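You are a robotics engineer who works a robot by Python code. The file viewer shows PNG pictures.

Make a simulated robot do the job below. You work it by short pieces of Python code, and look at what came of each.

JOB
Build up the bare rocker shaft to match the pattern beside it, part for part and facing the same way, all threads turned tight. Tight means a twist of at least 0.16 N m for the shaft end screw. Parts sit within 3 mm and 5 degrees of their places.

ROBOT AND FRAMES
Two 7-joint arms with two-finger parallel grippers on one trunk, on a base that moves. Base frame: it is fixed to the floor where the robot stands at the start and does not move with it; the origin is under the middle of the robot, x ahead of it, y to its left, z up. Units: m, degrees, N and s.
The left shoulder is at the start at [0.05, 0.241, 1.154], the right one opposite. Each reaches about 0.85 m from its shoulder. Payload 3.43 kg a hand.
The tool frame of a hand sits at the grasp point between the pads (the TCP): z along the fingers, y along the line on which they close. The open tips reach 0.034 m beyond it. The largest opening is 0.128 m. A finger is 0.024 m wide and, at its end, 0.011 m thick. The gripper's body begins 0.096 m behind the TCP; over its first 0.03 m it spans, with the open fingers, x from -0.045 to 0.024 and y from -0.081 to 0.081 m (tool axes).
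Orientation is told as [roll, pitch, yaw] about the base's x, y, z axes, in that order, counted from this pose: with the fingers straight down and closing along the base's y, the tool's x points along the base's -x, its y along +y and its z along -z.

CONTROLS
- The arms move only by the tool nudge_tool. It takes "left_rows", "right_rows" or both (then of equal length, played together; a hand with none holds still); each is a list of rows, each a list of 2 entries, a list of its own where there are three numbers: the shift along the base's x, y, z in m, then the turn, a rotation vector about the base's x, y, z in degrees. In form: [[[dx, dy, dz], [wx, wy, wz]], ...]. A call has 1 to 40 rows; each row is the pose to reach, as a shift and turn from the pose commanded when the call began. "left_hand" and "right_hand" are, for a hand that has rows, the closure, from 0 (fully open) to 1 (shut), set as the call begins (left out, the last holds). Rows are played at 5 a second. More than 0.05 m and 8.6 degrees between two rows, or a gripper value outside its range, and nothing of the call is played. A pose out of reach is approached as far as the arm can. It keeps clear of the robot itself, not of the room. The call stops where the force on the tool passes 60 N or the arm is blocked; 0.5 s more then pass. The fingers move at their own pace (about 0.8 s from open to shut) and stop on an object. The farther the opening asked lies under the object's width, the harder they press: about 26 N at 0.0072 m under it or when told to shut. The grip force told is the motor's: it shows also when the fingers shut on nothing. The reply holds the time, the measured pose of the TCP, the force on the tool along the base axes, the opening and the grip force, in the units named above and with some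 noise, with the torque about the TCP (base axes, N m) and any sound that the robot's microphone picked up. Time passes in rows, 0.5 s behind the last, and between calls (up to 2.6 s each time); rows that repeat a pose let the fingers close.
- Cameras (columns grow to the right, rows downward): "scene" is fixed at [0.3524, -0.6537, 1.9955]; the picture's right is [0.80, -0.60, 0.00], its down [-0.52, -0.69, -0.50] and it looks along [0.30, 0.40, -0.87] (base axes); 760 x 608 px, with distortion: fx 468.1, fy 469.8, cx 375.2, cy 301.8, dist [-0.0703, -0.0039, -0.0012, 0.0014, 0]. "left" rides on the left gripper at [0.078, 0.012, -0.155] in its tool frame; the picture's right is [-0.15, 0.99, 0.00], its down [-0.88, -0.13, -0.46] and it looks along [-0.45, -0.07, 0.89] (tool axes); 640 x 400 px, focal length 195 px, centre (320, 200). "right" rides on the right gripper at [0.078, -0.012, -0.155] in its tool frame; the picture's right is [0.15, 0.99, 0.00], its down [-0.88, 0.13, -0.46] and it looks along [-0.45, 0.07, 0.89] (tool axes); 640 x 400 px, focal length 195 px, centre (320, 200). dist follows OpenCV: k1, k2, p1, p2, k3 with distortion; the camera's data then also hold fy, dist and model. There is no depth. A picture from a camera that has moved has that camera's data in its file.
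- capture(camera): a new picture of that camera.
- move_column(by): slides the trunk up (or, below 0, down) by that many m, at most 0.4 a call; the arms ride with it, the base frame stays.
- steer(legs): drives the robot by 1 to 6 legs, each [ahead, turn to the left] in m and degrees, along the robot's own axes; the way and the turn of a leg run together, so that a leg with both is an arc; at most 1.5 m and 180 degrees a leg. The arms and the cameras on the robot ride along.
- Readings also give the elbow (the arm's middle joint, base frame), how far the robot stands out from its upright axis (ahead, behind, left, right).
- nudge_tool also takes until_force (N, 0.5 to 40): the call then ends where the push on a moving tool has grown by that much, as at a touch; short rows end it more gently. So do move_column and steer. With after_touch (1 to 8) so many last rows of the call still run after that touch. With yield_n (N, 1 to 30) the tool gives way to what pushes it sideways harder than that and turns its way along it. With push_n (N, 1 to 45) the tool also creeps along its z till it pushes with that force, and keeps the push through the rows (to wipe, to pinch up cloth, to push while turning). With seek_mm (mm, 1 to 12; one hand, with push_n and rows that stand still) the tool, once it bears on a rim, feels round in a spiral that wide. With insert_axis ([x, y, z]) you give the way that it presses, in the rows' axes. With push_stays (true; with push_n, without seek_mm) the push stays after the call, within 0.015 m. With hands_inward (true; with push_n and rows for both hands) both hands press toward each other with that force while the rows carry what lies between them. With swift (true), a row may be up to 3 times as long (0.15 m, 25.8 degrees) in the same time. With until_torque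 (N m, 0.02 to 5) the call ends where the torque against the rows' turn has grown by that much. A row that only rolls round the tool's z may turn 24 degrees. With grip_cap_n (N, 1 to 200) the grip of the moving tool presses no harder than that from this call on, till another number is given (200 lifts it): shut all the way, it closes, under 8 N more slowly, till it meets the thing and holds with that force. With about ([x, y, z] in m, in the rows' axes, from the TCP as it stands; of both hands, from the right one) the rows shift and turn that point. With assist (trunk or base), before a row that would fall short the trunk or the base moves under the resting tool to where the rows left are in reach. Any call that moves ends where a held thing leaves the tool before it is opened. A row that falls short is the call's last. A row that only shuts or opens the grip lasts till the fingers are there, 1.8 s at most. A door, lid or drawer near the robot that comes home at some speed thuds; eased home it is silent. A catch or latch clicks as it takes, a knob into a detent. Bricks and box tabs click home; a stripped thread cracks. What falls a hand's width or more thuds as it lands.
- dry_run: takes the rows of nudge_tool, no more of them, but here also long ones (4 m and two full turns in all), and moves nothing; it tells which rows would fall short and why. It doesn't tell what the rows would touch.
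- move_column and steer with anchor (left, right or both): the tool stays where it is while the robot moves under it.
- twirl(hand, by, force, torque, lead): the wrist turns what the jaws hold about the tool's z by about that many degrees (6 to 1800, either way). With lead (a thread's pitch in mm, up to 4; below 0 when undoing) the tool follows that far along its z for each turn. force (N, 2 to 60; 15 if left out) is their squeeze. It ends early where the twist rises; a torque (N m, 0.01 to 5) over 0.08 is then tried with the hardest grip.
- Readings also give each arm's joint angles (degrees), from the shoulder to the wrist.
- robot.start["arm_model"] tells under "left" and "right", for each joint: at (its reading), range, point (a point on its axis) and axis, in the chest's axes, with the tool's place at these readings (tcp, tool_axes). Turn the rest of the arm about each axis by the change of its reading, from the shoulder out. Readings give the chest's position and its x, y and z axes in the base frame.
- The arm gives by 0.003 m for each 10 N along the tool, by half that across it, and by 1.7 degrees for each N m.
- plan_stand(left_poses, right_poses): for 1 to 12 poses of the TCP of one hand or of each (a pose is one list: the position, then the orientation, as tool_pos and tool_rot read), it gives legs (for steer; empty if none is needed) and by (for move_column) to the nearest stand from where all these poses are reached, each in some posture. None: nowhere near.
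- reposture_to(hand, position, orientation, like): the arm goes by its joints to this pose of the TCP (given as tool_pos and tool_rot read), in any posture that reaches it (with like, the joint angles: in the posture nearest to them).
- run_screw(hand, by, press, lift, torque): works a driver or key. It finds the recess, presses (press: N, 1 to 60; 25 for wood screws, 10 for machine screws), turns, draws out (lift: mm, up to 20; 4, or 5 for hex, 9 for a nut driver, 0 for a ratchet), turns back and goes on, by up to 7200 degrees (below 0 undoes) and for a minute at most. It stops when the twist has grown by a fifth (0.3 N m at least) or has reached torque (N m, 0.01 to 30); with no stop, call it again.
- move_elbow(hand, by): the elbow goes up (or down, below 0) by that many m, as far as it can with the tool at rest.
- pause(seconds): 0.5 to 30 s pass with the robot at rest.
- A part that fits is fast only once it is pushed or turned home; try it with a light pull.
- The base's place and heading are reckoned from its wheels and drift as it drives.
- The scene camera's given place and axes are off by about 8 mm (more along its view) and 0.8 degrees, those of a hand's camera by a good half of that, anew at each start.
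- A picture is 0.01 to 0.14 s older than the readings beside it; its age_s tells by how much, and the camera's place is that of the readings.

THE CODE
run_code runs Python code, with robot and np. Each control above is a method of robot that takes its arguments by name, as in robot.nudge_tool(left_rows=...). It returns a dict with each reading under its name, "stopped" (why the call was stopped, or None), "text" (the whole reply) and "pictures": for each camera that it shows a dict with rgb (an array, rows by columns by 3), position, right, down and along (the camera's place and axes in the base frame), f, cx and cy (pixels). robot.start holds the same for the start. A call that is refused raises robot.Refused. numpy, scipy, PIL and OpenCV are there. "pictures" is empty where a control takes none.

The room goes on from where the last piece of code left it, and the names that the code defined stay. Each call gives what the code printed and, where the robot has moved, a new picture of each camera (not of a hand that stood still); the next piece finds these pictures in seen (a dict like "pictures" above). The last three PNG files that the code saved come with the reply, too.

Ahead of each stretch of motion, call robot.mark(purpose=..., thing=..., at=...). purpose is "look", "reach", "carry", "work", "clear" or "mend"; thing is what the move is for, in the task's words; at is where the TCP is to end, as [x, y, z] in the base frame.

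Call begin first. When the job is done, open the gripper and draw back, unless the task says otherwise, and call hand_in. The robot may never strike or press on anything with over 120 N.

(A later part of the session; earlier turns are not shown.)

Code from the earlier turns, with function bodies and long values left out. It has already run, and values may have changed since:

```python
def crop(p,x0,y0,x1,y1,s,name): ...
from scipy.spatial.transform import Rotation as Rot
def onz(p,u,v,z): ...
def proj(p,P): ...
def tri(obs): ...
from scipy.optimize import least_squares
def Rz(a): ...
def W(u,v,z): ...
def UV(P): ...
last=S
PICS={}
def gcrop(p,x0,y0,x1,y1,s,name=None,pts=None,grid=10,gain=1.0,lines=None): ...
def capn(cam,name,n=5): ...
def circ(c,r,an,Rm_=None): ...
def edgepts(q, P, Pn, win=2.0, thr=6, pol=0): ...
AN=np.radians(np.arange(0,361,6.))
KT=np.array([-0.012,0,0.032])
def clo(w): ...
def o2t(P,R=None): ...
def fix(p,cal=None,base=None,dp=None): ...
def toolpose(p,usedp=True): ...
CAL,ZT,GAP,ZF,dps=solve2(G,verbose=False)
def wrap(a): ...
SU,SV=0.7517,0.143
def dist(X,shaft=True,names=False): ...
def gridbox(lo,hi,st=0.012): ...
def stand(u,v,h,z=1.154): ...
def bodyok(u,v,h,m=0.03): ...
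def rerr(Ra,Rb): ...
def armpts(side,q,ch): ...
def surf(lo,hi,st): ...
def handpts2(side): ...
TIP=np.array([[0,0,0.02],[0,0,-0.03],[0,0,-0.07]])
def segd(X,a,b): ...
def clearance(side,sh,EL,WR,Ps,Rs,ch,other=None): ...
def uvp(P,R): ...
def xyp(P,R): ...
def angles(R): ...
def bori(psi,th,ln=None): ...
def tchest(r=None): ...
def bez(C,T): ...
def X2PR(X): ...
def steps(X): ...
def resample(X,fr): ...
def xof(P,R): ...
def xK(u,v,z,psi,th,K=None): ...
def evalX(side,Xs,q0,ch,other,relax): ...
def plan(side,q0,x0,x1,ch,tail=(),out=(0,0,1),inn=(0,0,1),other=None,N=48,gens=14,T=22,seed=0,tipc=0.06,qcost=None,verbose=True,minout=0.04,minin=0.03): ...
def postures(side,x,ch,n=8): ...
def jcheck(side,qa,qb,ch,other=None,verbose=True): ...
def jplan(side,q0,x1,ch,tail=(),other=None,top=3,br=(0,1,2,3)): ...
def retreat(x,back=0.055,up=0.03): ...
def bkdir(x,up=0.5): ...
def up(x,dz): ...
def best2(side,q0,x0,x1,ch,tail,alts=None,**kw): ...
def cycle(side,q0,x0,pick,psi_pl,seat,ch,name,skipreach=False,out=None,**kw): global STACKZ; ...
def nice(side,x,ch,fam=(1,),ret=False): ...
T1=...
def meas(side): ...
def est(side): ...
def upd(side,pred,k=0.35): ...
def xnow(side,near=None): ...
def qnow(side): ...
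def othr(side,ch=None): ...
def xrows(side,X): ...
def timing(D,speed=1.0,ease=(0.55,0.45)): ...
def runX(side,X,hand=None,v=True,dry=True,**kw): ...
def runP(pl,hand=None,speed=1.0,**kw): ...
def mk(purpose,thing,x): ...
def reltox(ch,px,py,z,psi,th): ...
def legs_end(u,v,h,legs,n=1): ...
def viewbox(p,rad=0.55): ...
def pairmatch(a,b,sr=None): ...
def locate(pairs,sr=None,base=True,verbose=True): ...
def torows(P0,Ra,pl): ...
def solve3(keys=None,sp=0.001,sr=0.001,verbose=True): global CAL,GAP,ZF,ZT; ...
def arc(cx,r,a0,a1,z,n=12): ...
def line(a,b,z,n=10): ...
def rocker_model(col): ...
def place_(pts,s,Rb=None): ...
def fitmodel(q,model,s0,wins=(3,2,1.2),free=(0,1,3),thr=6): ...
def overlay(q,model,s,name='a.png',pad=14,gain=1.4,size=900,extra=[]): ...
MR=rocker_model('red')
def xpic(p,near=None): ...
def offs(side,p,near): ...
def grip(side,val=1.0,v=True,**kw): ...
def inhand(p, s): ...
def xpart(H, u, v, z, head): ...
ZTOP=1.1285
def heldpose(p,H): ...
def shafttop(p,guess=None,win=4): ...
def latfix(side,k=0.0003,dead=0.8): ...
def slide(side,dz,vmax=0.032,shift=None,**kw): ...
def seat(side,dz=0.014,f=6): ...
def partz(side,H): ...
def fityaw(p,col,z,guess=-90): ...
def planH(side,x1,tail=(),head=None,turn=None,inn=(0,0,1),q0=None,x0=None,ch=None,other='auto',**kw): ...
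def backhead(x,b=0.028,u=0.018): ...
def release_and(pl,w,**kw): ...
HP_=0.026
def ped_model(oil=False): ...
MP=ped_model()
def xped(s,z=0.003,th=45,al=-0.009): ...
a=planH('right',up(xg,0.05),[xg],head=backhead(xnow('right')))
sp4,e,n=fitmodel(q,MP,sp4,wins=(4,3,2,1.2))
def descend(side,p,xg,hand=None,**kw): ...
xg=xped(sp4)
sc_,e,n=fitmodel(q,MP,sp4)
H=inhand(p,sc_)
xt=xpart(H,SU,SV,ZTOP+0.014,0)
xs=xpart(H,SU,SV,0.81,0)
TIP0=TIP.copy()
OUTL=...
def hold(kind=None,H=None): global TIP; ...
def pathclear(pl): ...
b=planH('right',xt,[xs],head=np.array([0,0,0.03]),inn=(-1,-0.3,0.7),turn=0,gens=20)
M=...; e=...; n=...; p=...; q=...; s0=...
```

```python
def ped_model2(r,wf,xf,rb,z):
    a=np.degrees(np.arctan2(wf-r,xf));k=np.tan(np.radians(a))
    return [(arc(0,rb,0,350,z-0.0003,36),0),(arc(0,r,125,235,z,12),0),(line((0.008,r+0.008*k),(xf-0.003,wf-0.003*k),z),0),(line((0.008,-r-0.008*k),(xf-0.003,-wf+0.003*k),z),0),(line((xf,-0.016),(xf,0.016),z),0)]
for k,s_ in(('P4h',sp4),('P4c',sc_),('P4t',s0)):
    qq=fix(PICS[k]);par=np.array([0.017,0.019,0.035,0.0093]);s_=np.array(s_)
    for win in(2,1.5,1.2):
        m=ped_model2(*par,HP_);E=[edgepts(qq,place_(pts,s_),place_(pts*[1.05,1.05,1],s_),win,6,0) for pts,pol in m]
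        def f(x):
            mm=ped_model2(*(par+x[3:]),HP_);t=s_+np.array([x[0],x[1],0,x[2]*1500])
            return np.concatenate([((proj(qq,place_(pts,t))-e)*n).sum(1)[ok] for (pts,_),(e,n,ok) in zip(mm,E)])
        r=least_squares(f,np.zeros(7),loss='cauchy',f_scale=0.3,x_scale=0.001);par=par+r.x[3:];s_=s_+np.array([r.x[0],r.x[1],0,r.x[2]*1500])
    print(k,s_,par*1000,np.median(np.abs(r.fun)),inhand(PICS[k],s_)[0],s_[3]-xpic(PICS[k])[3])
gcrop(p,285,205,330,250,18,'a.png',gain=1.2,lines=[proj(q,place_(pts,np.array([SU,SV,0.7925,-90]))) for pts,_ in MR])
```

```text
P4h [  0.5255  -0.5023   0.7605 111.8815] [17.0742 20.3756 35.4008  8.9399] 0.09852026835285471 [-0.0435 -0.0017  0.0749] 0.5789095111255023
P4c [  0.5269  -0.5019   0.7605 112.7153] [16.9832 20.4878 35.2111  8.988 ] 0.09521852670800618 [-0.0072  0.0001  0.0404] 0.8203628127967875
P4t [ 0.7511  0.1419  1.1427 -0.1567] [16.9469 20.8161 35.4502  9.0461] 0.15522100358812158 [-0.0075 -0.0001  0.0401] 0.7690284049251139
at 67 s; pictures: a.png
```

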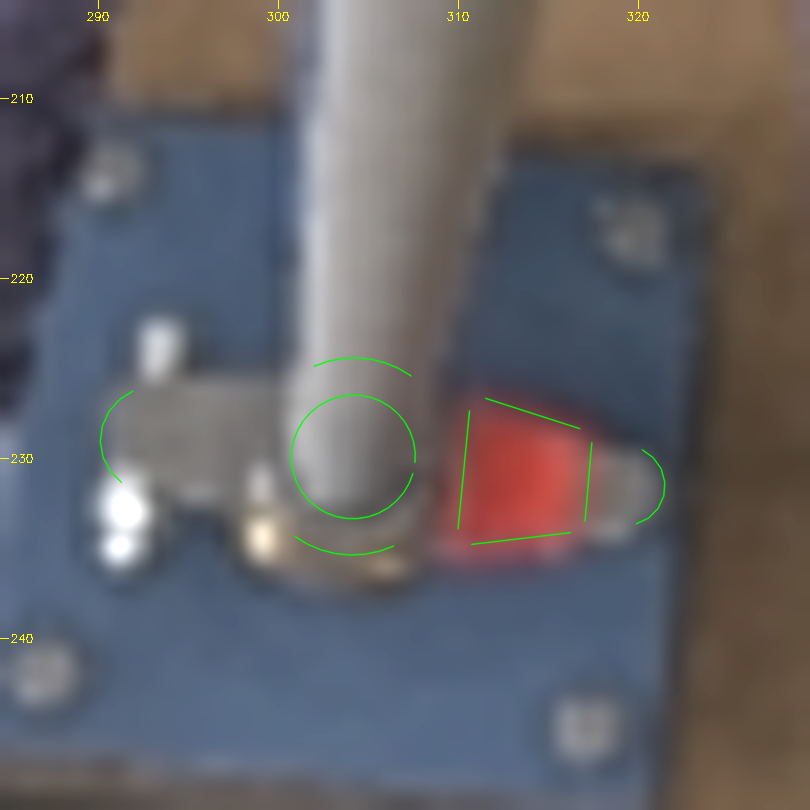

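```python
MP=ped_model2(0.017,0.0205,0.0354,0.009,HP_)
H=inhand(PICS['P4c'],fitmodel(fix(PICS['P4c']),MP,sc_)[0]);s0,Rp=heldpose(p,H);print(s0)
def thread(side,H,dxy,zend=1.092,f=7,dyaw=0.0,tries=3):
    sh_=np.r_[dxy,0,0,0,0]
    for i in range(tries):
        s=partz(side,H);x0=xnow(side);dz=s[2]-zend
        if dyaw and i==0: sh_=sh_+(lambda a,b:np.r_[(a-b)[:3],wrap(a[3]-b[3]),0,0])(xpart(H,*s[:3],s[3]+dyaw),xpart(H,*s[:3],s[3]))
        zs=np.r_[0.001 if i else 0.004,np.linspace(0,dz,int(np.ceil(dz/0.005))+1)[2:]] if dz>0.006 else [dz]
        r=runX(side,[x0+sh_+[0,0,-z,0,0,0] for z in zs],until_force=f,dry=False)
        s=partz(side,H);print('   part',s)
        if r['stopped'] is None:return True
        if s[2]>ZTOP-0.005:return False
        sh_=latfix(side,0.0004,0.5)
    return False
ok=thread('right',H,[SU-s0[0]+0.0002,SV-s0[1]])
p=capn('right','P4v');q=fix(p);s0,Rp=heldpose(p,H);overlay(q,MP,s0,gain=1.1);print(ok,fitmodel(q,MP[1:],s0),s0)
```

```text
[ 0.7515  0.1416  1.1427 -0.1095]
t 69.7 stopped: None
right [0.727  0.1444 1.1255] [0.2, 45.0, -163.6] F [-0.2 -2.3 -0.3] M [-0.03, 0.01, -0.1] w 0.0339 g 25.7 q [ 109.    2.  -88.   80. -116.   99.   91.] el [ 0.58 -0.15  1.26]
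base [0.1762, 0.0249, 35.1] chest z 1.1532 []
   part [ 0.7514  0.144   1.092  -0.3661]
True (array([ 0.7504,  0.1438,  1.0921, -0.9316]), 0.21, 41) [ 0.7506  0.1434  1.0921 -0.6727]
at 70 s; pictures: scene, right, a.png
```

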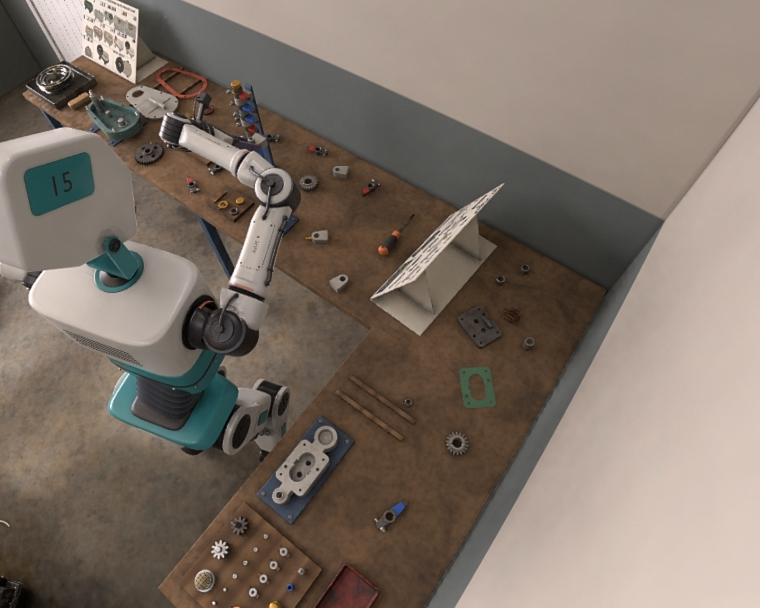

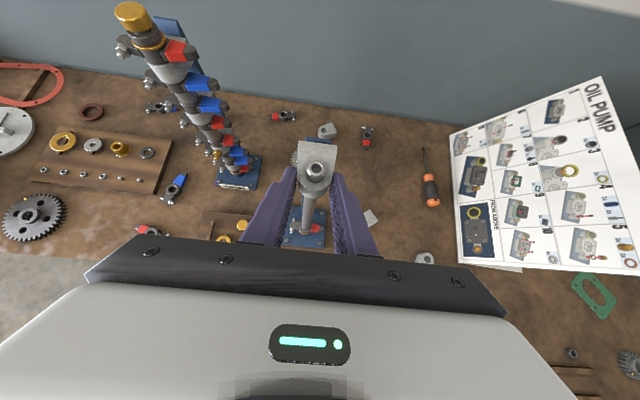

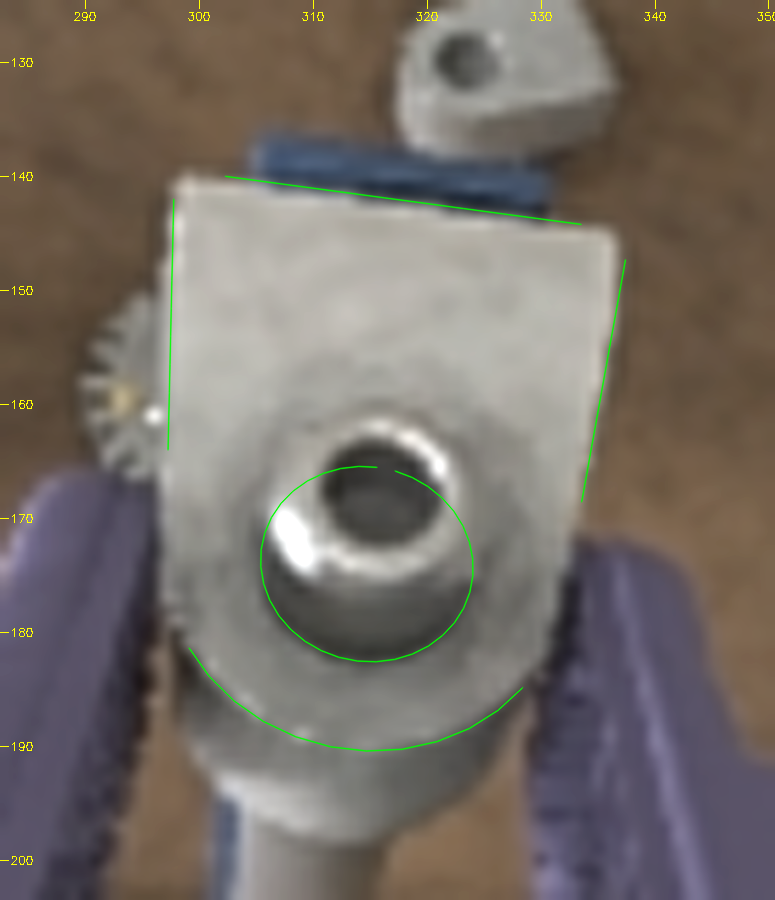

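```python
slide('right',partz('right',H)[2]-0.816)
seat('right',0.016);print(partz('right',H))
p=capn('right','P4s');q=fix(p);s0,Rp=heldpose(p,H);overlay(q,MP,s0,gain=1.1,pad=30);print(s0,fityaw(p,'red',0.7925))
MB=rocker_model('blue')
qq=fix(PICS['R4h']);sb,e,n=fitmodel(qq,MB,[0.233,-0.694,ZT,-15],wins=(4,3,2,1.2));print(sb,e,n);overlay(qq,MB,sb,'b.png')
hold();STACKZ=0.837
xg=xK(0.233,-0.694,ZT+0.003,162,45)
a=planH('right',up(xg,0.045),[xg],head=backhead(xnow('right'),0.025,0.02),turn=-1,gens=20)
```

```text
t 72.3 stopped: None
right [0.7273 0.1436 0.8482] [0.3, 44.7, -163.4] F [-4.3 -3.5  0.5] M [-0.07, 0.04, -0.1] w 0.0339 g 25.6 q [  82.    0. -108.   79. -139.   84.  110.] el [ 0.58 -0.13  1.11]
base [0.1761, 0.025, 35.1] chest z 1.1615 []
t 73.5 stopped: stopped in row 4 (right hand): the force on the tool changed by as much as was asked; the commanded pose now lies on the row's line, as far along as the tool got
right [0.7264 0.1438 0.8475] [-0.1, 45.3, -163.5] F [-0.4  0.2  0.1] M [0.03, -0.05, 0.03] w 0.0339 g 25.9 q [  82.    0. -108.   79. -140.   83.  110.] el [ 0.58 -0.13  1.11]
base [0.1761, 0.025, 35.1] chest z 1.1615 []
[ 0.75    0.144   0.8125 -0.4122]
[ 0.75    0.1448  0.8111 -0.4721] (-93.1, 0.48, 16)
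[  0.2331  -0.6915   0.7605 -13.0109] 0.32 84
OK  cost 15.9 rows 28 len 1.04 err 0.0000 mg 11 arm 0.080 hand 0.059 tip 0.003 body 0.043 rate 11 [  93.  123. -123.   63.  -96.  103.  155.] [ 102.  120. -136.   56.  -95.   98.  155.]
at 74 s; pictures: scene, right, a.png, b.png
```

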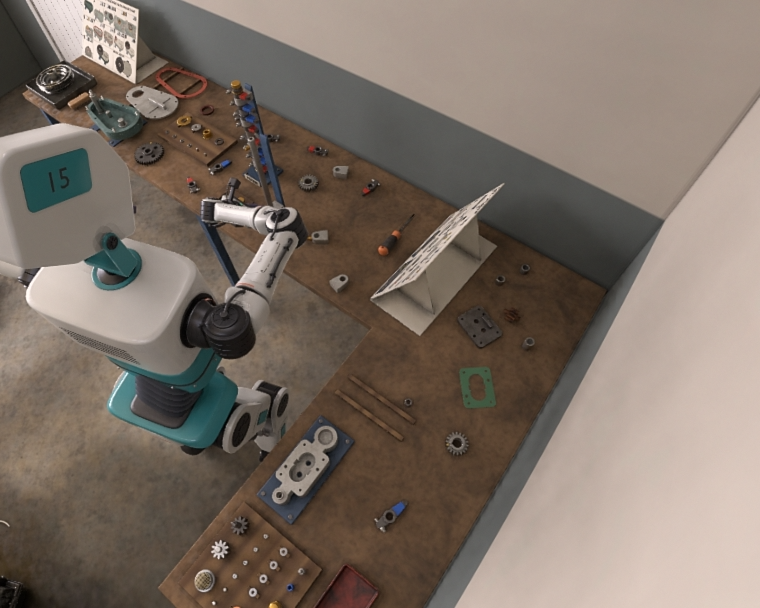

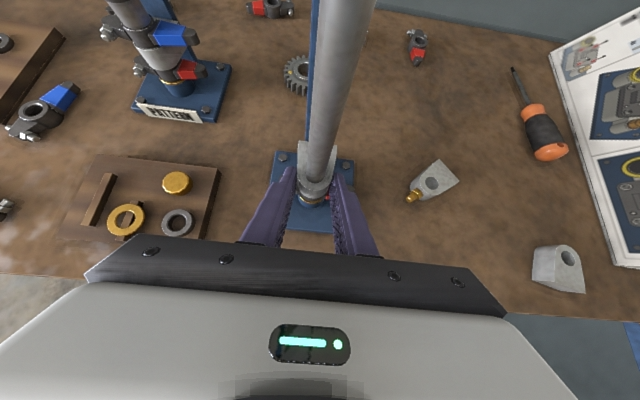

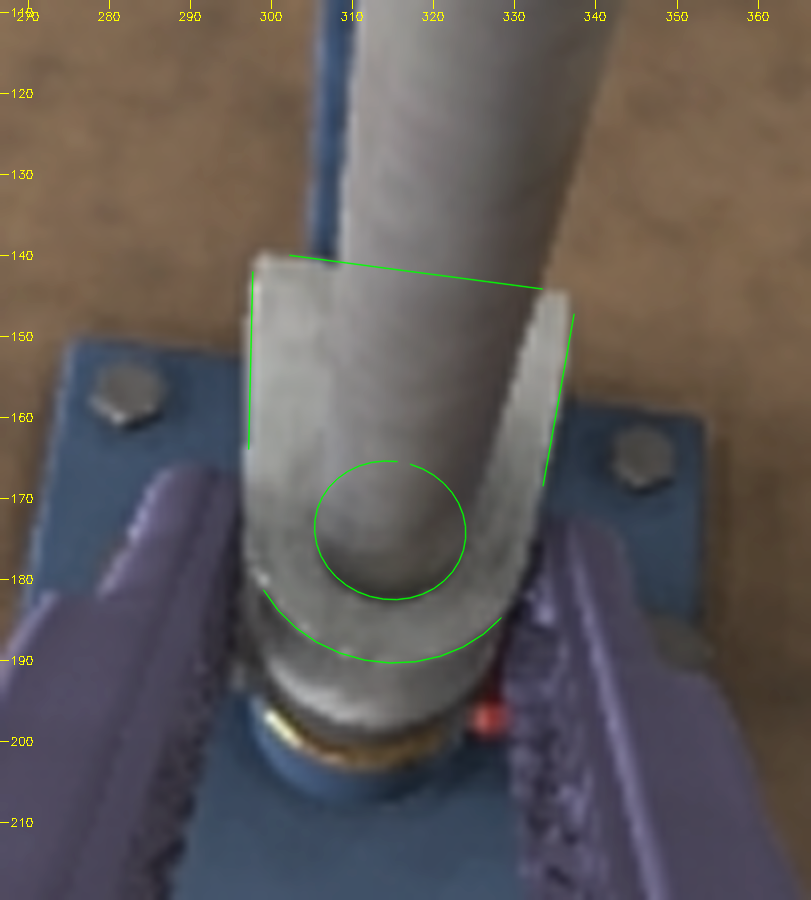

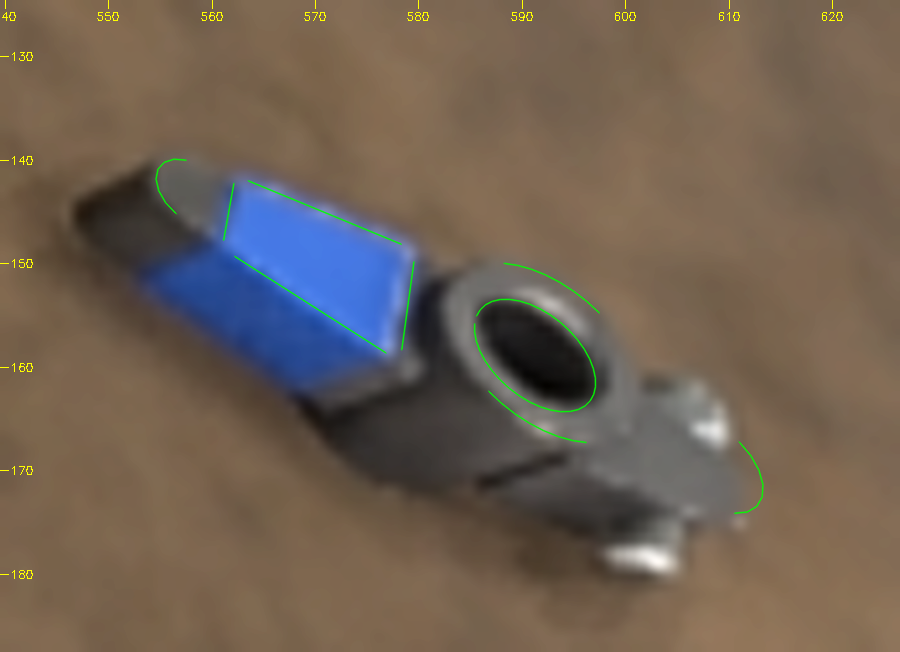

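```python
xg=xK(sb[0],sb[1],ZT+0.003,165,45)
a=planH('right',up(xg,0.045),[xg],head=backhead(xnow('right'),0.025,0.02),turn=-1,gens=20)
b=planH('right',xK(SU,SV,1.145,88,45),[xK(SU,SV,0.84,88,45)],head=np.array([0,0,0.03]),inn=(-1,-0.5,0.7),turn=1,q0=a['qend'],x0=xg,gens=22);print(len(timing(b['D'])))
if a['ok'] and b['ok']:
    mk('reach','first blue rocker',xg);release_and(a,0.044)
    p=capn('right','BRh');capn('scene','S8');M+=locate([('BRh','S5'),('BRh','R4h'),('BRh','P4h')],base=False)
    q=fix(p);sb,e,n=fitmodel(q,MB,sb,wins=(4,3,2,1.2));print(sb,e,n);overlay(q,MB,sb)
    crop(PICS['S8'],250,195,305,245,14,'b.png')
```

```text
OK  cost 15.4 rows 27 len 1.03 err 0.0000 mg 12 arm 0.092 hand 0.052 tip -0.000 body 0.042 rate 11 [  88.  123. -123.   67.  -94.  100.  156.] [  97.  119. -135.   61.  -92.   95.  155.]
OK  cost 19.1 rows 36 len 1.11 err 0.0001 mg 14 arm 0.077 hand 0.037 tip -0.000 body 0.078 rate 13 [ 94.  23. -60.  69. -80.  79. -23.] [ 63.  28. -69.  75. -90.  53. -37.]
38
t 80.1 stopped: None
right [ 0.2474 -0.6971  0.8378] [0.4, 44.8, 3.0] F [ 0.3 -0.1  0.1] M [0.0, 0.0, 0.0] w 0.0444 g 0.1 q [  85.  121. -124.   66.  -90.   98.  155.] el [ 0.24 -0.55  1.16]
base [0.1761, 0.025, 35.1] chest z 1.1616 []
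  q-pred [-3. -2. -1. -1.  4. -2. -1.]
{('BRh', 'S5'): (7, 0.62), ('BRh', 'R4h'): (2, 0.12), ('BRh', 'P4h'): (10, 0.12)}
BRh [ 2.1 -1.8 -1.1 -0.3 -0.3 -0. ]
BASE [ 0.0007  0.0024 -0.5392]
[  0.233   -0.6918   0.7605 -15.133 ] 0.2 97
at 80 s; pictures: scene, right, a.png, b.png
```

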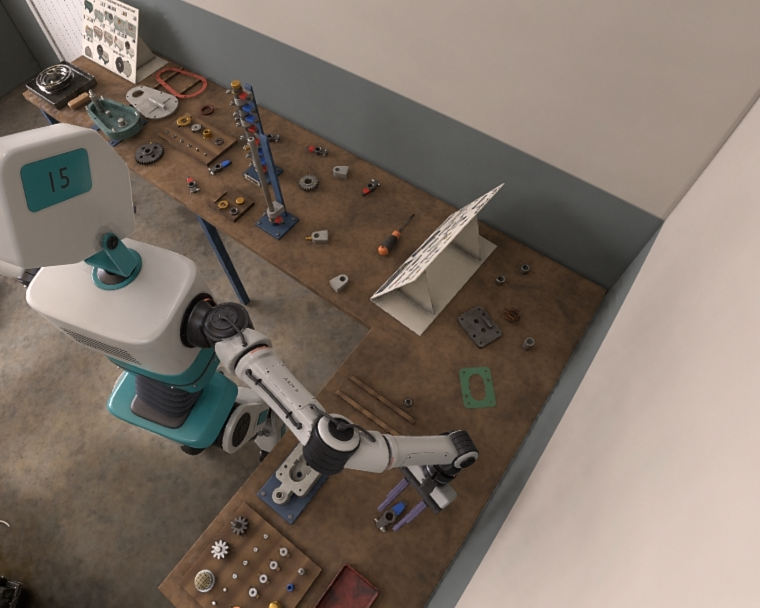

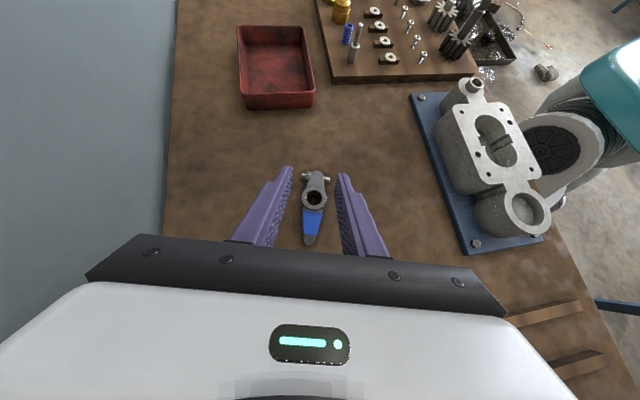

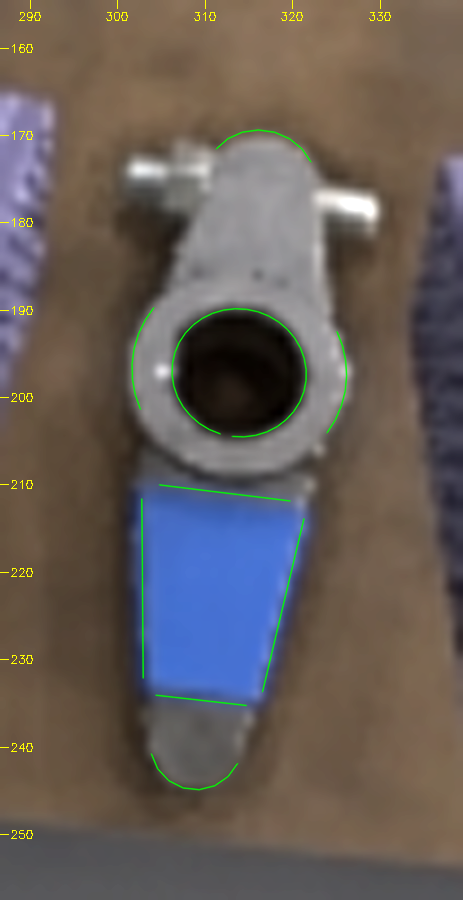

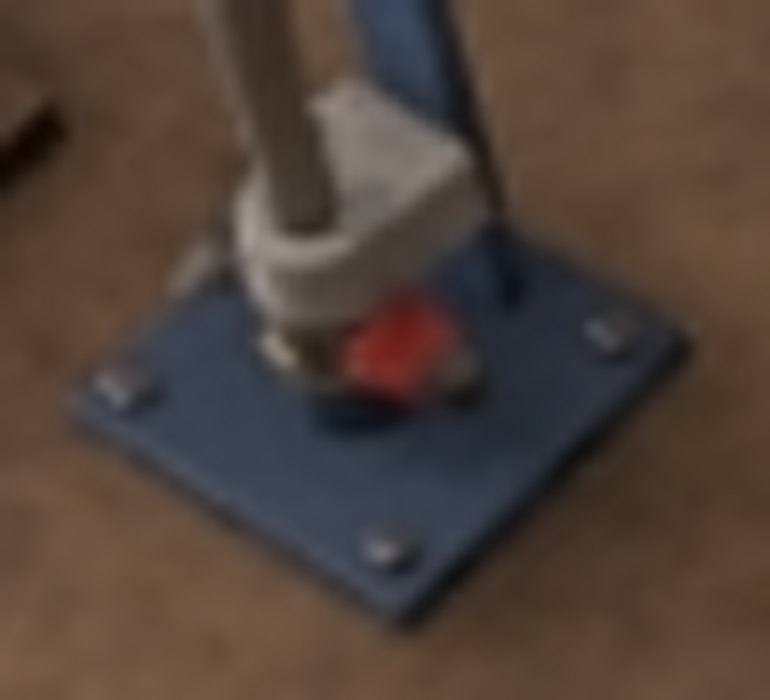

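```python
def snap(side,name):
    # picture whose pose is tied to the filtered tool pose
    p=capn(side,name);P,R=toolpose(p);Pe,Re=o2t(*est(side));w=Rot.from_matrix(Re@R.T).as_rotvec()*0.5
    p['dp']=np.r_[0,0,0,w];P,R=toolpose(p);p['dp'][:3]=Pe-P;return p
def take(side,p,xg,model,s,name,hand=None,gain=1.3):
    descend(side,p,xg,hand=hand,v=False);grip(side)
    p=snap(side,name);q=fix(p);s1,e,n=fitmodel(q,model,s,wins=(4,3,2,1.2));overlay(q,model,s1,gain=gain)
    H=inhand(p,s1);print('held',s1,e,n,'in tool',H[0],'yaw-psi',round(wrap(s1[3]-xpic(p)[3]),1));return H
def overtop(side,name,H,model,refs,gain=1.2,nm='b.png'):
    global M
    p=capn(side,name);M+=locate([(name,k) for k in refs],base=False);q=fix(p);s0,Rp=heldpose(p,H)
    s1,e,n=fitmodel(q,model,s0,wins=(2,1.5,1.2));print('part',s0,'refit',s1,e,n)
    overlay(q,model,s0,nm,extra=[proj(q,circ(W(SU,SV,ZTOP),0.0049,AN))],gain=gain);return p,s0,s1
xg=xK(sb[0],sb[1],ZT+0.0035,165,45)
H=take('right',p,xg,MB,sb,'BRc')
hold('rocker',H)
xt=xpart(H,SU,SV,ZTOP+0.013,-90);xs=xpart(H,SU,SV,0.837,-90)
b=planH('right',xt,[xs],head=np.array([0,0,0.03]),inn=(-1,-0.5,0.7),turn=1,gens=24);print(pathclear(b))
if b['ok'] and abs(last['right_grip_width']-0.0293)<0.002:
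    mk('carry','first blue rocker',xs);runP(b)
    p,s0,s1=overtop('right','BRt',H,MB,['R4t','R4u','W1t'])
```

```text
t 82.7 stopped: None
right [ 0.2457 -0.6913  0.7941] [-0.2, 44.9, 2.7] F [ 0.8  0.4 -0.2] M [0.05, -0.05, -0.03] w 0.0295 g 26.6 q [  92.  118. -136.   63.  -88.   92.  157.] el [ 0.25 -0.55  1.14]
base [0.1761, 0.025, 35.1] chest z 1.1616 []
held [  0.2304  -0.6924   0.7605 -17.7309] 0.52 48 in tool [-0.0144 -0.005   0.0345] yaw-psi 177.2
OK  cost 21.1 rows 36 len 1.16 err 0.0002 mg 11 arm 0.075 hand 0.036 tip -0.002 body 0.067 rate 15 [ 90.  17. -48.  62. -87.  88. -30.] [ 57.  22. -54.  68. -95.  64. -46.]
[ 25  44  58  71  85  98 112 125 138 151 165 178 191 175 159 146 134 105  79  60  55  67  78  99 126 158 192 228 266 274 239 205 171 139 102  66  39  23  12]
t 91.0 stopped: None
right [0.7554 0.1307 1.174 ] [-0.2, 44.9, -69.8] F [-0.2 -1.  -2.5] M [-0.01, -0.02, 0.0] w 0.0295 g 25.8 q [ 89.  17. -48.  62. -87.  88. -30.] el [ 0.6  -0.23  1.18]
base [0.1761, 0.0249, 35.1] chest z 1.1678 []
  q-pred [-1. -0. -0.  0. -0. -1. -0.]
{('BRt', 'R4t'): (53, 0.16), ('BRt', 'R4u'): (57, 0.11), ('BRt', 'W1t'): (31, 0.19)}
BRt [ 0.4  0.2 -1.1 -0.4 -1.3  0.5]
BASE [ 0.0007  0.0024 -0.5392]
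part [  0.7514   0.1443   1.138  -89.9226] refit [  0.7511   0.1458   1.138  -89.6633] 0.37 44
at 91 s; pictures: scene, right, a.png, b.png
```

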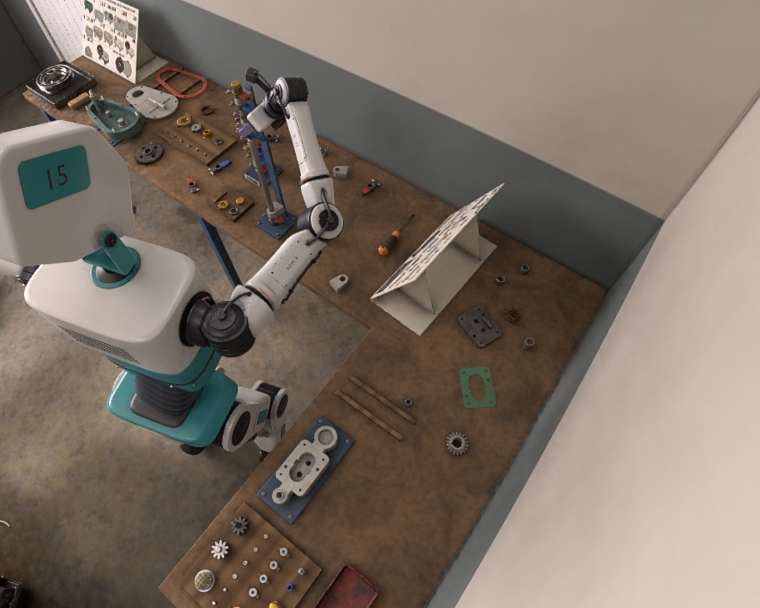

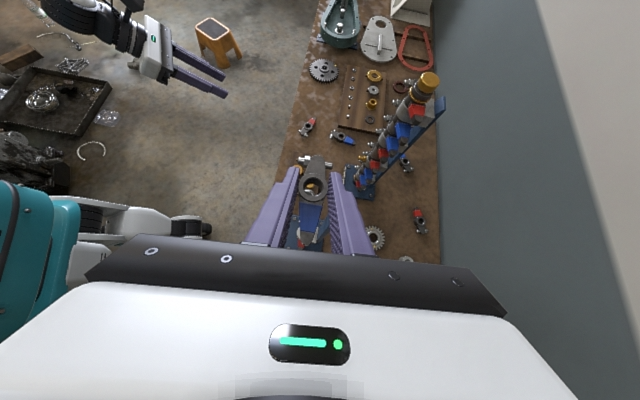

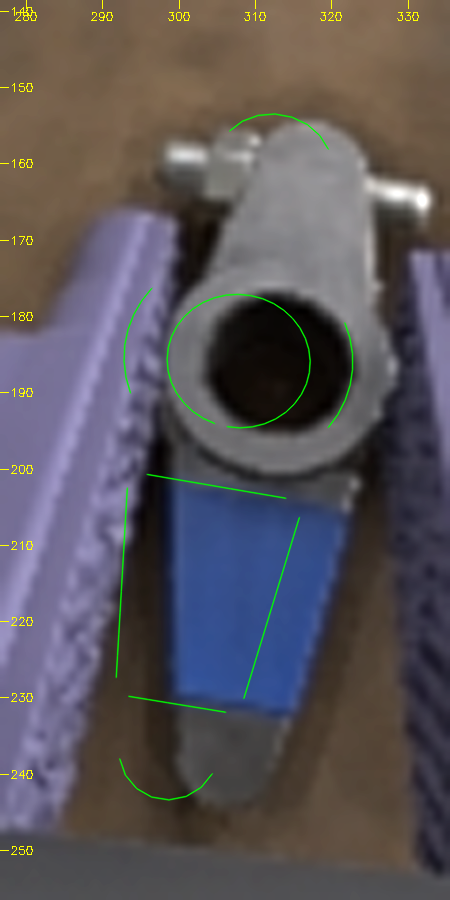

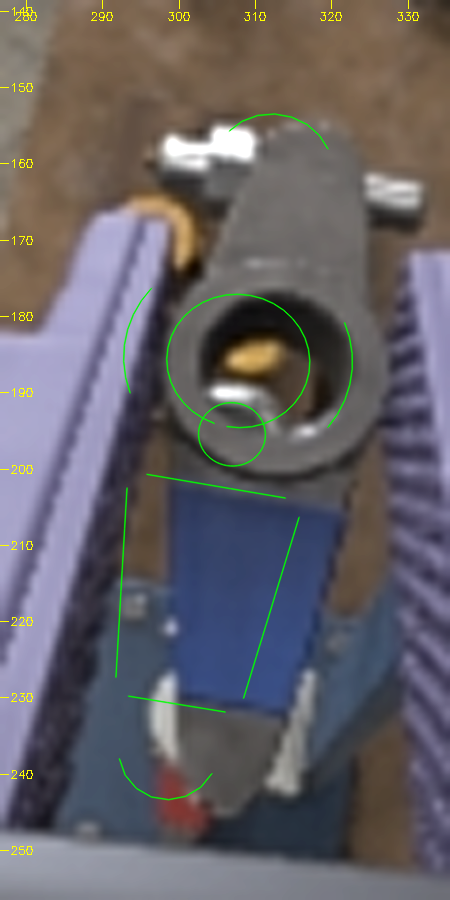

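```python
def fitheld(p,model,s,al=0.0):
    q=fix(p);P,R=uvp(*toolpose(p));K=P+R@KT;f=np.array([R[0,2],R[1,2]]);f/=np.linalg.norm(f);best=None
    for da in(0,-0.003,0.003):
        for dy in(0,-3,3):
            g=np.r_[K[:2]+f*(al+da),s[2],s[3]+dy];s1,e,n=fitmodel(q,model,g,wins=(2.5,1.8,1.2))
            sc_=n/(0.3+e)
            if best is None or sc_>best[0]:best=(sc_,s1,e,n)
    return best[1:]
def take(side,p,xg,model,s,name,hand=None,gain=1.3,al=0.0):
    descend(side,p,xg,hand=hand,v=False);grip(side)
    p=snap(side,name);s1,e,n=fitheld(p,model,s,al);overlay(fix(p),model,s1,gain=gain)
    H=inhand(p,s1);print('held',s1,e,n,'in tool',H[0],'yaw-psi',round(wrap(s1[3]-xpic(p)[3]),1));return H
pc=PICS['BRc'];s1,e,n=fitheld(pc,MB,sb);overlay(fix(pc),MB,s1);H=inhand(pc,s1);print(s1,e,n,H[0])
q=fix(p);s0,Rp=heldpose(p,H);print(s0,fitmodel(q,MB,s0,wins=(1.5,1.2)));overlay(q,MB,s0,'b.png',extra=[proj(q,circ(W(SU,SV,ZTOP),0.0049,AN))])
```

```text
[  0.2318  -0.6871   0.7605 -15.8354] 0.23 93 [-0.0145  0.0005  0.0345]
[  0.7569   0.1445   1.1379 -88.0271] (array([  0.7563,   0.1448,   1.1379, -88.456 ]), 0.46, 89)
at 91 s; pictures: a.png, b.png
```

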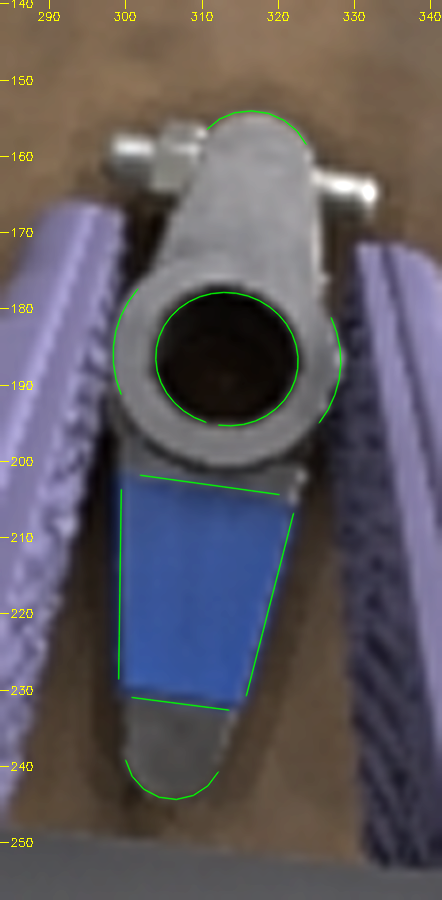

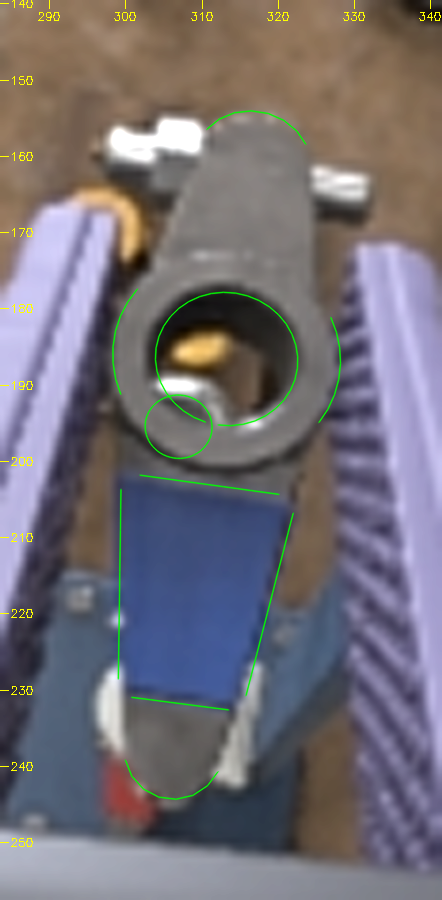

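```python
ok=thread('right',H,[SU-0.7566,SV-0.1446],dyaw=-1.8)
p=capn('right','BRv');q=fix(p);s0,Rp=heldpose(p,H);overlay(q,MB,s0);print(ok,s0)
if ok:
    slide('right',partz('right',H)[2]-0.843)
    seat('right',0.016);print(partz('right',H))
    p=capn('right','BRs');locate([('BRs','R4s'),('BRs','W1l')],base=False,verbose=False);q=fix(p);s0,Rp=heldpose(p,H);overlay(q,MB,s0,'b.png');print(s0,fityaw(p,'blue',s0[2]))
```

```text
t 93.0 stopped: stopped in row 7 (right hand): the force on the tool changed by as much as was asked; the commanded pose now lies on the row's line, as far along as the tool got
right [0.752  0.1282 1.1509] [-0.1, 45.3, -70.9] F [-1.7  2.3 -0.6] M [0.14, 0.08, -0.01] w 0.0295 g 26.4 q [ 85.  20. -49.  68. -88.  85. -28.] el [ 0.61 -0.24  1.16]
base [0.1761, 0.025, 35.1] chest z 1.1678 []
   part [  0.752    0.1429   1.1167 -89.4507]
t 94.6 stopped: None
right [0.7516 0.1291 1.1274] [-0.3, 44.9, -71.5] F [-0.6  3.5 -0.5] M [0.06, 0.07, -0.01] w 0.0295 g 26.0 q [ 82.  21. -50.  71. -89.  83. -27.] el [ 0.6  -0.25  1.14]
base [0.1761, 0.025, 35.1] chest z 1.1678 []
   part [  0.7518   0.1435   1.0922 -89.6179]
True [  0.7529   0.143    1.0926 -89.9254]
t 97.5 stopped: None
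right [0.7525 0.1296 0.8829] [-0.3, 44.6, -71.7] F [ 0.5 -0.9 -2.3] M [-0.03, 0.0, 0.01] w 0.0295 g 25.6 q [ 58.  23. -56.  72. -96.  62. -42.] el [ 0.57 -0.27  1.02]
base [0.1761, 0.0249, 35.1] chest z 1.1678 []
t 99.1 stopped: stopped in row 4 (right hand): the force on the tool changed by as much as was asked; the commanded pose now lies on the row's line, as far along as the tool got
right [0.7527 0.1285 0.8695] [0.0, 45.0, -71.2] F [0.2 0.  1.2] M [-0.03, 0.01, -0.01] w 0.0295 g 25.8 q [ 57.  23. -56.  71. -96.  61. -43.] el [ 0.56 -0.27  1.02]
base [0.1761, 0.025, 35.1] chest z 1.1678 []
[  0.7522   0.1431   0.8342 -89.9113]
[  0.7524   0.1441   0.8335 -89.9787] (-90.1, 0.44, 25)
at 99 s; pictures: scene, right, a.png, b.png
```

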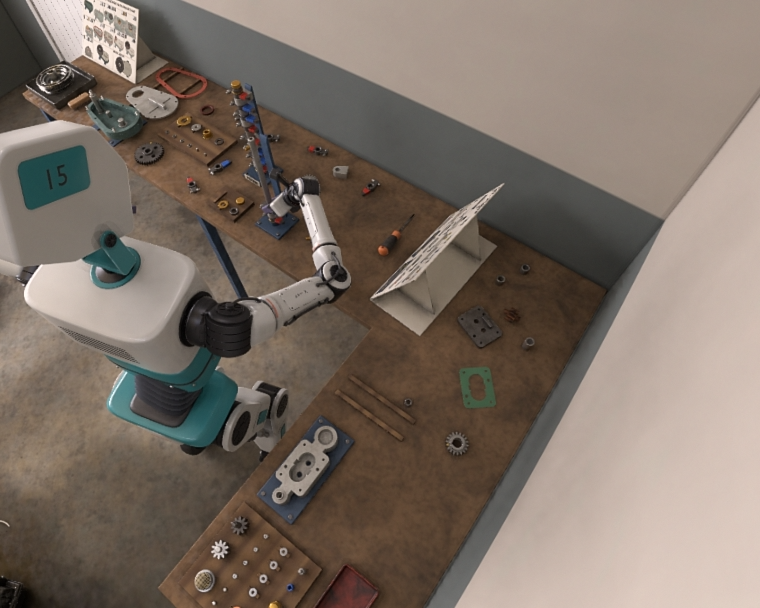

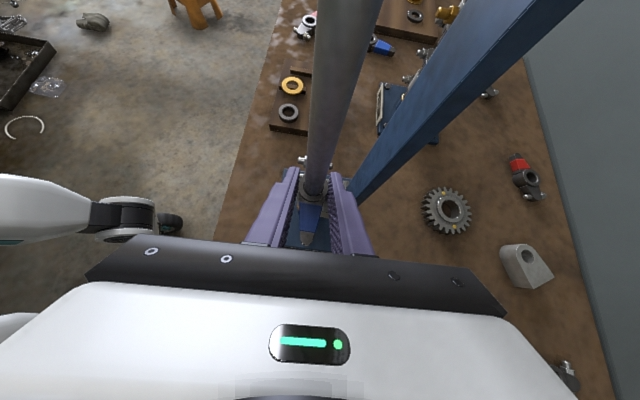

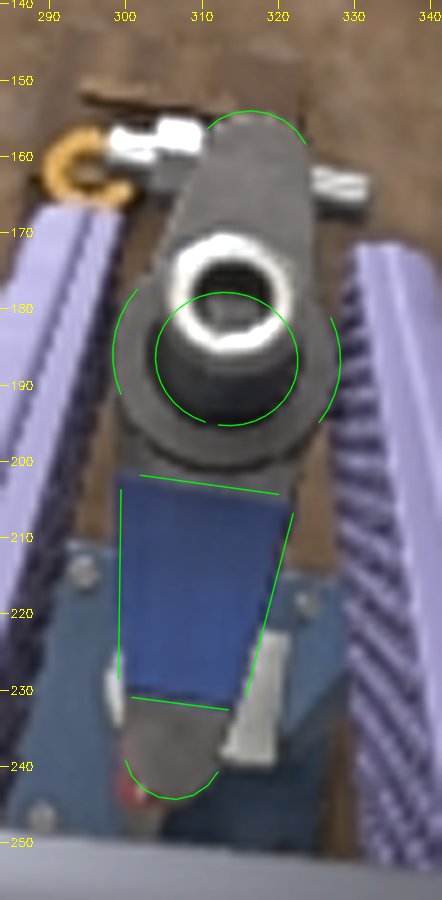

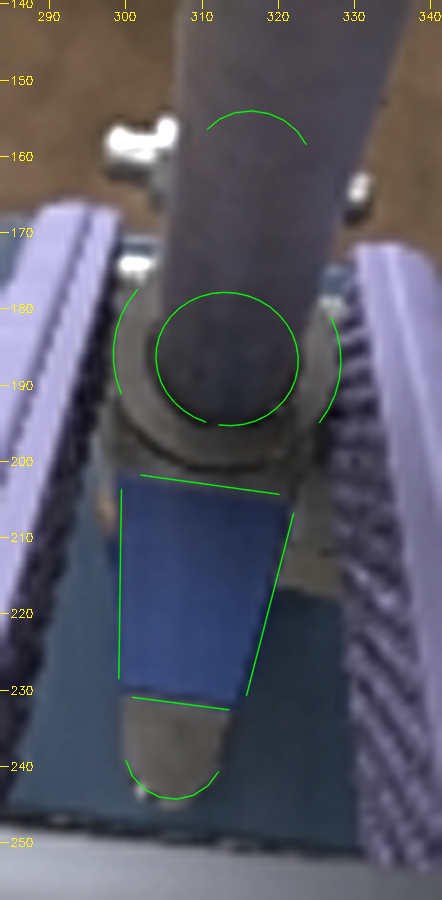

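```python
qs=fix(PICS['S5']);qq=fix(PICS['R4h']);qc=fix(PICS['R4c'])
gcrop(PICS['R4h'],15,0,260,75,5.5,'a.png',gain=1.5)
for nm,a_,b_ in[('sp1',(500.5,278.6),(71,44.3)),('sp2',(525.2,267.5),(39.5,7.5))]:
    X,e=tri([(qs,*a_),(qq,*b_)]);print(nm,UV(X),e)
print(UV(onz(qs,529.2,341.2,ZT+0.035)),UV(onz(qs,529.2,341.2,ZT+0.022)))
SP={'sp1':(0.985,-0.585),'sp2':(1.066,-0.629),'sp3':(0.833,-0.755)}
hold()
for st in[(0.385,-0.005,17,1.168),(0.385,-0.005,17,1.12),(0.39,0.02,17,1.14),(0.40,0.0,22,1.14),(0.39,-0.02,20,1.14)]:
    ch_=stand(*st);print('=====',st,bodyok(*st[:3]))
    T2={'top0':[(SU,SV,1.145,0,t_) for t_ in(42,50)],'bot0':[(SU,SV,0.89,0,t_) for t_ in(42,50)],'sp2':[(*SP['sp2'],0.765,a_,t_) for a_ in(-10,0,10,20) for t_ in(45,52,58)],'red3':T1['red3'],'ped1':T1['ped1'],'oilTD':[(0.781,-0.0125,0.765,-50,t_) for t_ in(0,10,20)],'oil45':[(0.781,-0.0125,0.765,a_,45) for a_ in(20,50,80)],'bot90':T1['bot90']}
    print(' '.join('%s %.1f'%(k,max(nice('right',xK(*a_),ch_,(1,3) if k[0]=='s' else (1,)) for a_ in al)) for k,al in T2.items()))
```

```text
sp1 [ 0.9885 -0.5841  0.7798] [0.0, 0.0]
sp2 [ 1.0726 -0.6281  0.7774] [0.0003, 0.0003]
[ 0.8394 -0.7538  0.7955] [ 0.847  -0.7541  0.7825]
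===== (0.385, -0.005, 17, 1.168) True
top0 0.8 bot0 0.6 sp2 0.8 red3 1.3 ped1 1.0 oilTD 1.4 oil45 0.7 bot90 1.5
===== (0.385, -0.005, 17, 1.12) True
top0 0.8 bot0 0.6 sp2 0.9 red3 1.3 ped1 0.7 oilTD 1.4 oil45 0.5 bot90 1.3
===== (0.39, 0.02, 17, 1.14) True
top0 0.8 bot0 0.6 sp2 0.5 red3 1.3 ped1 0.9 oilTD 1.3 oil45 0.6 bot90 1.2
===== (0.4, 0.0, 22, 1.14) False
top0 0.8 bot0 0.6 sp2 0.8 red3 1.2 ped1 0.7 oilTD 1.1 oil45 0.5 bot90 1.0
===== (0.39, -0.02, 20, 1.14) True
top0 0.8 bot0 0.6 sp2 1.1 red3 1.3 ped1 0.7 oilTD 1.3 oil45 0.4 bot90 1.3
at 99 s; pictures: a.png
```

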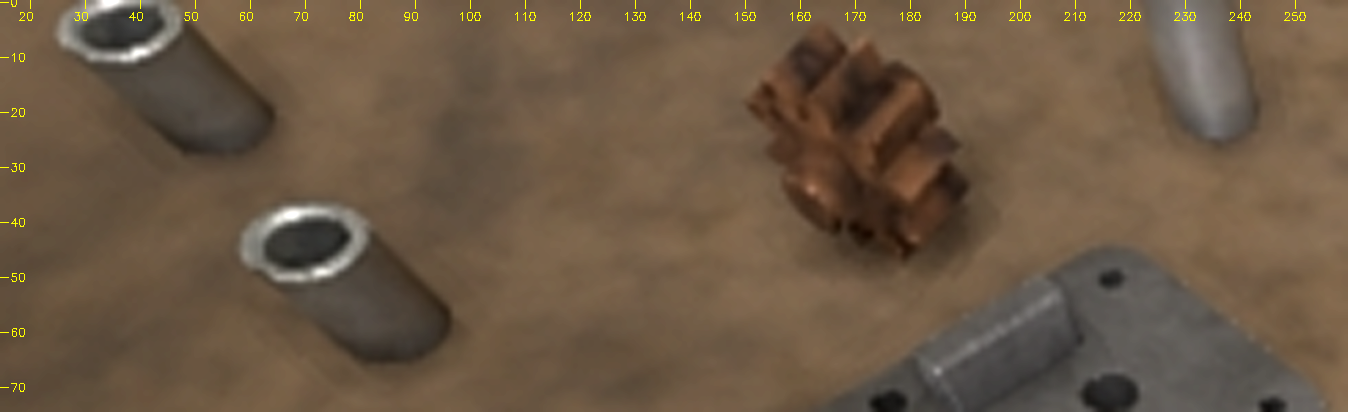

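```python
SP={'sp1':(0.988,-0.584),'sp2':(1.071,-0.628),'sp3':(0.84,-0.754)}
def base_now():
    c=tchest();return c[0][0],c[0][1],np.degrees(np.arctan2(c[1][1,0],c[1][0,0])),c[0][2]
def drivecheck(legs,qL=None,qR=None,start=None):
    u,v,h,z=start or base_now();tr=legs_end(u,v,h,legs,12);out={}
    for side,q_ in(('left',qnow('left') if qL is None else qL),('right',qnow('right') if qR is None else qR)):
        m=[]
        for t_ in tr:
            ch_=stand(*t_,z);sh,el,wr,pp,RR=armpts(side,q_,ch_);ca,chd,ct,cb=clearance(side,sh,el,wr,pp,RR,ch_);m.append([ca[0],chd[0],ct[0]])
        out[side]=np.round(np.min(m,0),3)
    bd=min(dist(gridbox([-0.26,-0.2,0],[0.13,0.2,0.001],0.03)@Rz(t_[2]).T+[t_[0],t_[1],0.74],names=True)['table'].min() for t_ in tr)
    print('end',np.round(tr[-1],3),out,'body',round(bd,3));return tr[-1]
def conv(x,chA,chB):
    # pose x at stand A -> the same arm pose at stand B
    hA,hB=[np.degrees(np.arctan2(c[1][1,0],c[1][0,0])) for c in(chA,chB)];x=np.array(x,float).copy()
    x[:3]=chB[0]+chB[1]@chA[1].T@(x[:3]-chA[0]);x[3]+=hB-hA;return x
STACKZ=0.853
legs=[[0.105,-24],[0.108,24.6]]
e_=legs_end(*base_now()[:3],legs)[-1];XX=stand(*e_,base_now()[3]);print(e_)
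xtr=conv([0.68,-0.59,0.97,5,45,0],XX,tchest())
a=planH('right',xtr,head=backhead(xnow('right')),inn=(0,1,0.3),minin=0.01)
drivecheck(legs,qR=a['q'])
for psi,th in((5,45),(0,50)):
    xg=xK(*SP['sp1'],ZT+0.004,psi,th)
    c=planH('right',up(xg,0.04),[xg],q0=a['q'],x0=np.array([0.68,-0.59,0.97,5,45,0.]),ch=XX,out=(1,0,0),inn=(-0.5,0,1),other=None)
    for pp_ in(50,75):
        d=planH('right',xK(SU,SV,1.145,pp_,th),[xK(SU,SV,0.856,pp_,th)],head=np.array([0,0,0.03]),q0=c['qend'],x0=xg,ch=XX,inn=(-1,-0.7,0.7),other=None)
```

```text
(np.float64(0.3859336916042584), np.float64(-0.00899650450055911), np.float64(18.024148889158926))
OK  cost 14.2 rows 18 len 0.80 err 0.0001 mg 12 arm 0.088 hand 0.035 tip -0.005 body 0.100 rate 16 [  -8.  135. -110.  110. -103.  -71.   30.] [  -8.  135. -110.  110. -103.  -71.   30.]
end [ 0.386 -0.009 18.024] {'left': array([0.192, 0.134, 0.11 ]), 'right': array([0.168, 0.105, 0.148])} body 0.051
OK  cost 5.3 rows 7 len 0.33 err 0.0000 mg 12 arm 0.069 hand 0.037 tip 0.001 body 0.126 rate 16 [ -35.  111.  -40.   75. -109.  -28.   53.] [ -44.  103.  -27.   70. -115.  -25.   53.]
BAD cost 82.6 rows 22 len 1.03 err 0.1357 mg 0 arm 0.094 hand 0.035 tip 0.000 body 0.057 rate 18 [  -2.  147.   31.  139. -164.   -6.  161.] [ -66.  147.   48.  139. -154.   43.  103.]
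BAD cost 63.9 rows 22 len 1.02 err 0.0781 mg 0 arm 0.084 hand 0.035 tip 0.000 body 0.087 rate 17 [ -11.  147.   35.  131. -164.  -15.  135.] [ -66.  147.   43.  132. -160.   25.   88.]
OK  cost 5.6 rows 7 len 0.33 err 0.0000 mg 12 arm 0.065 hand 0.031 tip 0.001 body 0.127 rate 15 [  -8.  103.  -55.   80. -100.  -19.   36.] [  -8.   96.  -52.   75. -103.  -18.   34.]
BAD cost 71.9 rows 26 len 1.17 err 0.0836 mg 0 arm 0.086 hand 0.038 tip 0.000 body 0.034 rate 29 [-47. 147.  89. 133. -99.  66.  81.] [ -66.  147.   45.  140. -164.   45.  110.]
BAD cost 56.9 rows 22 len 1.02 err 0.0577 mg 0 arm 0.087 hand 0.041 tip 0.000 body 0.056 rate 13 [ -13.  147.   36.  133. -164.   -8.  129.] [ -66.  147.   43.  133. -164.   25.   91.]
at 99 s; pictures: none, as the robot has not moved
```

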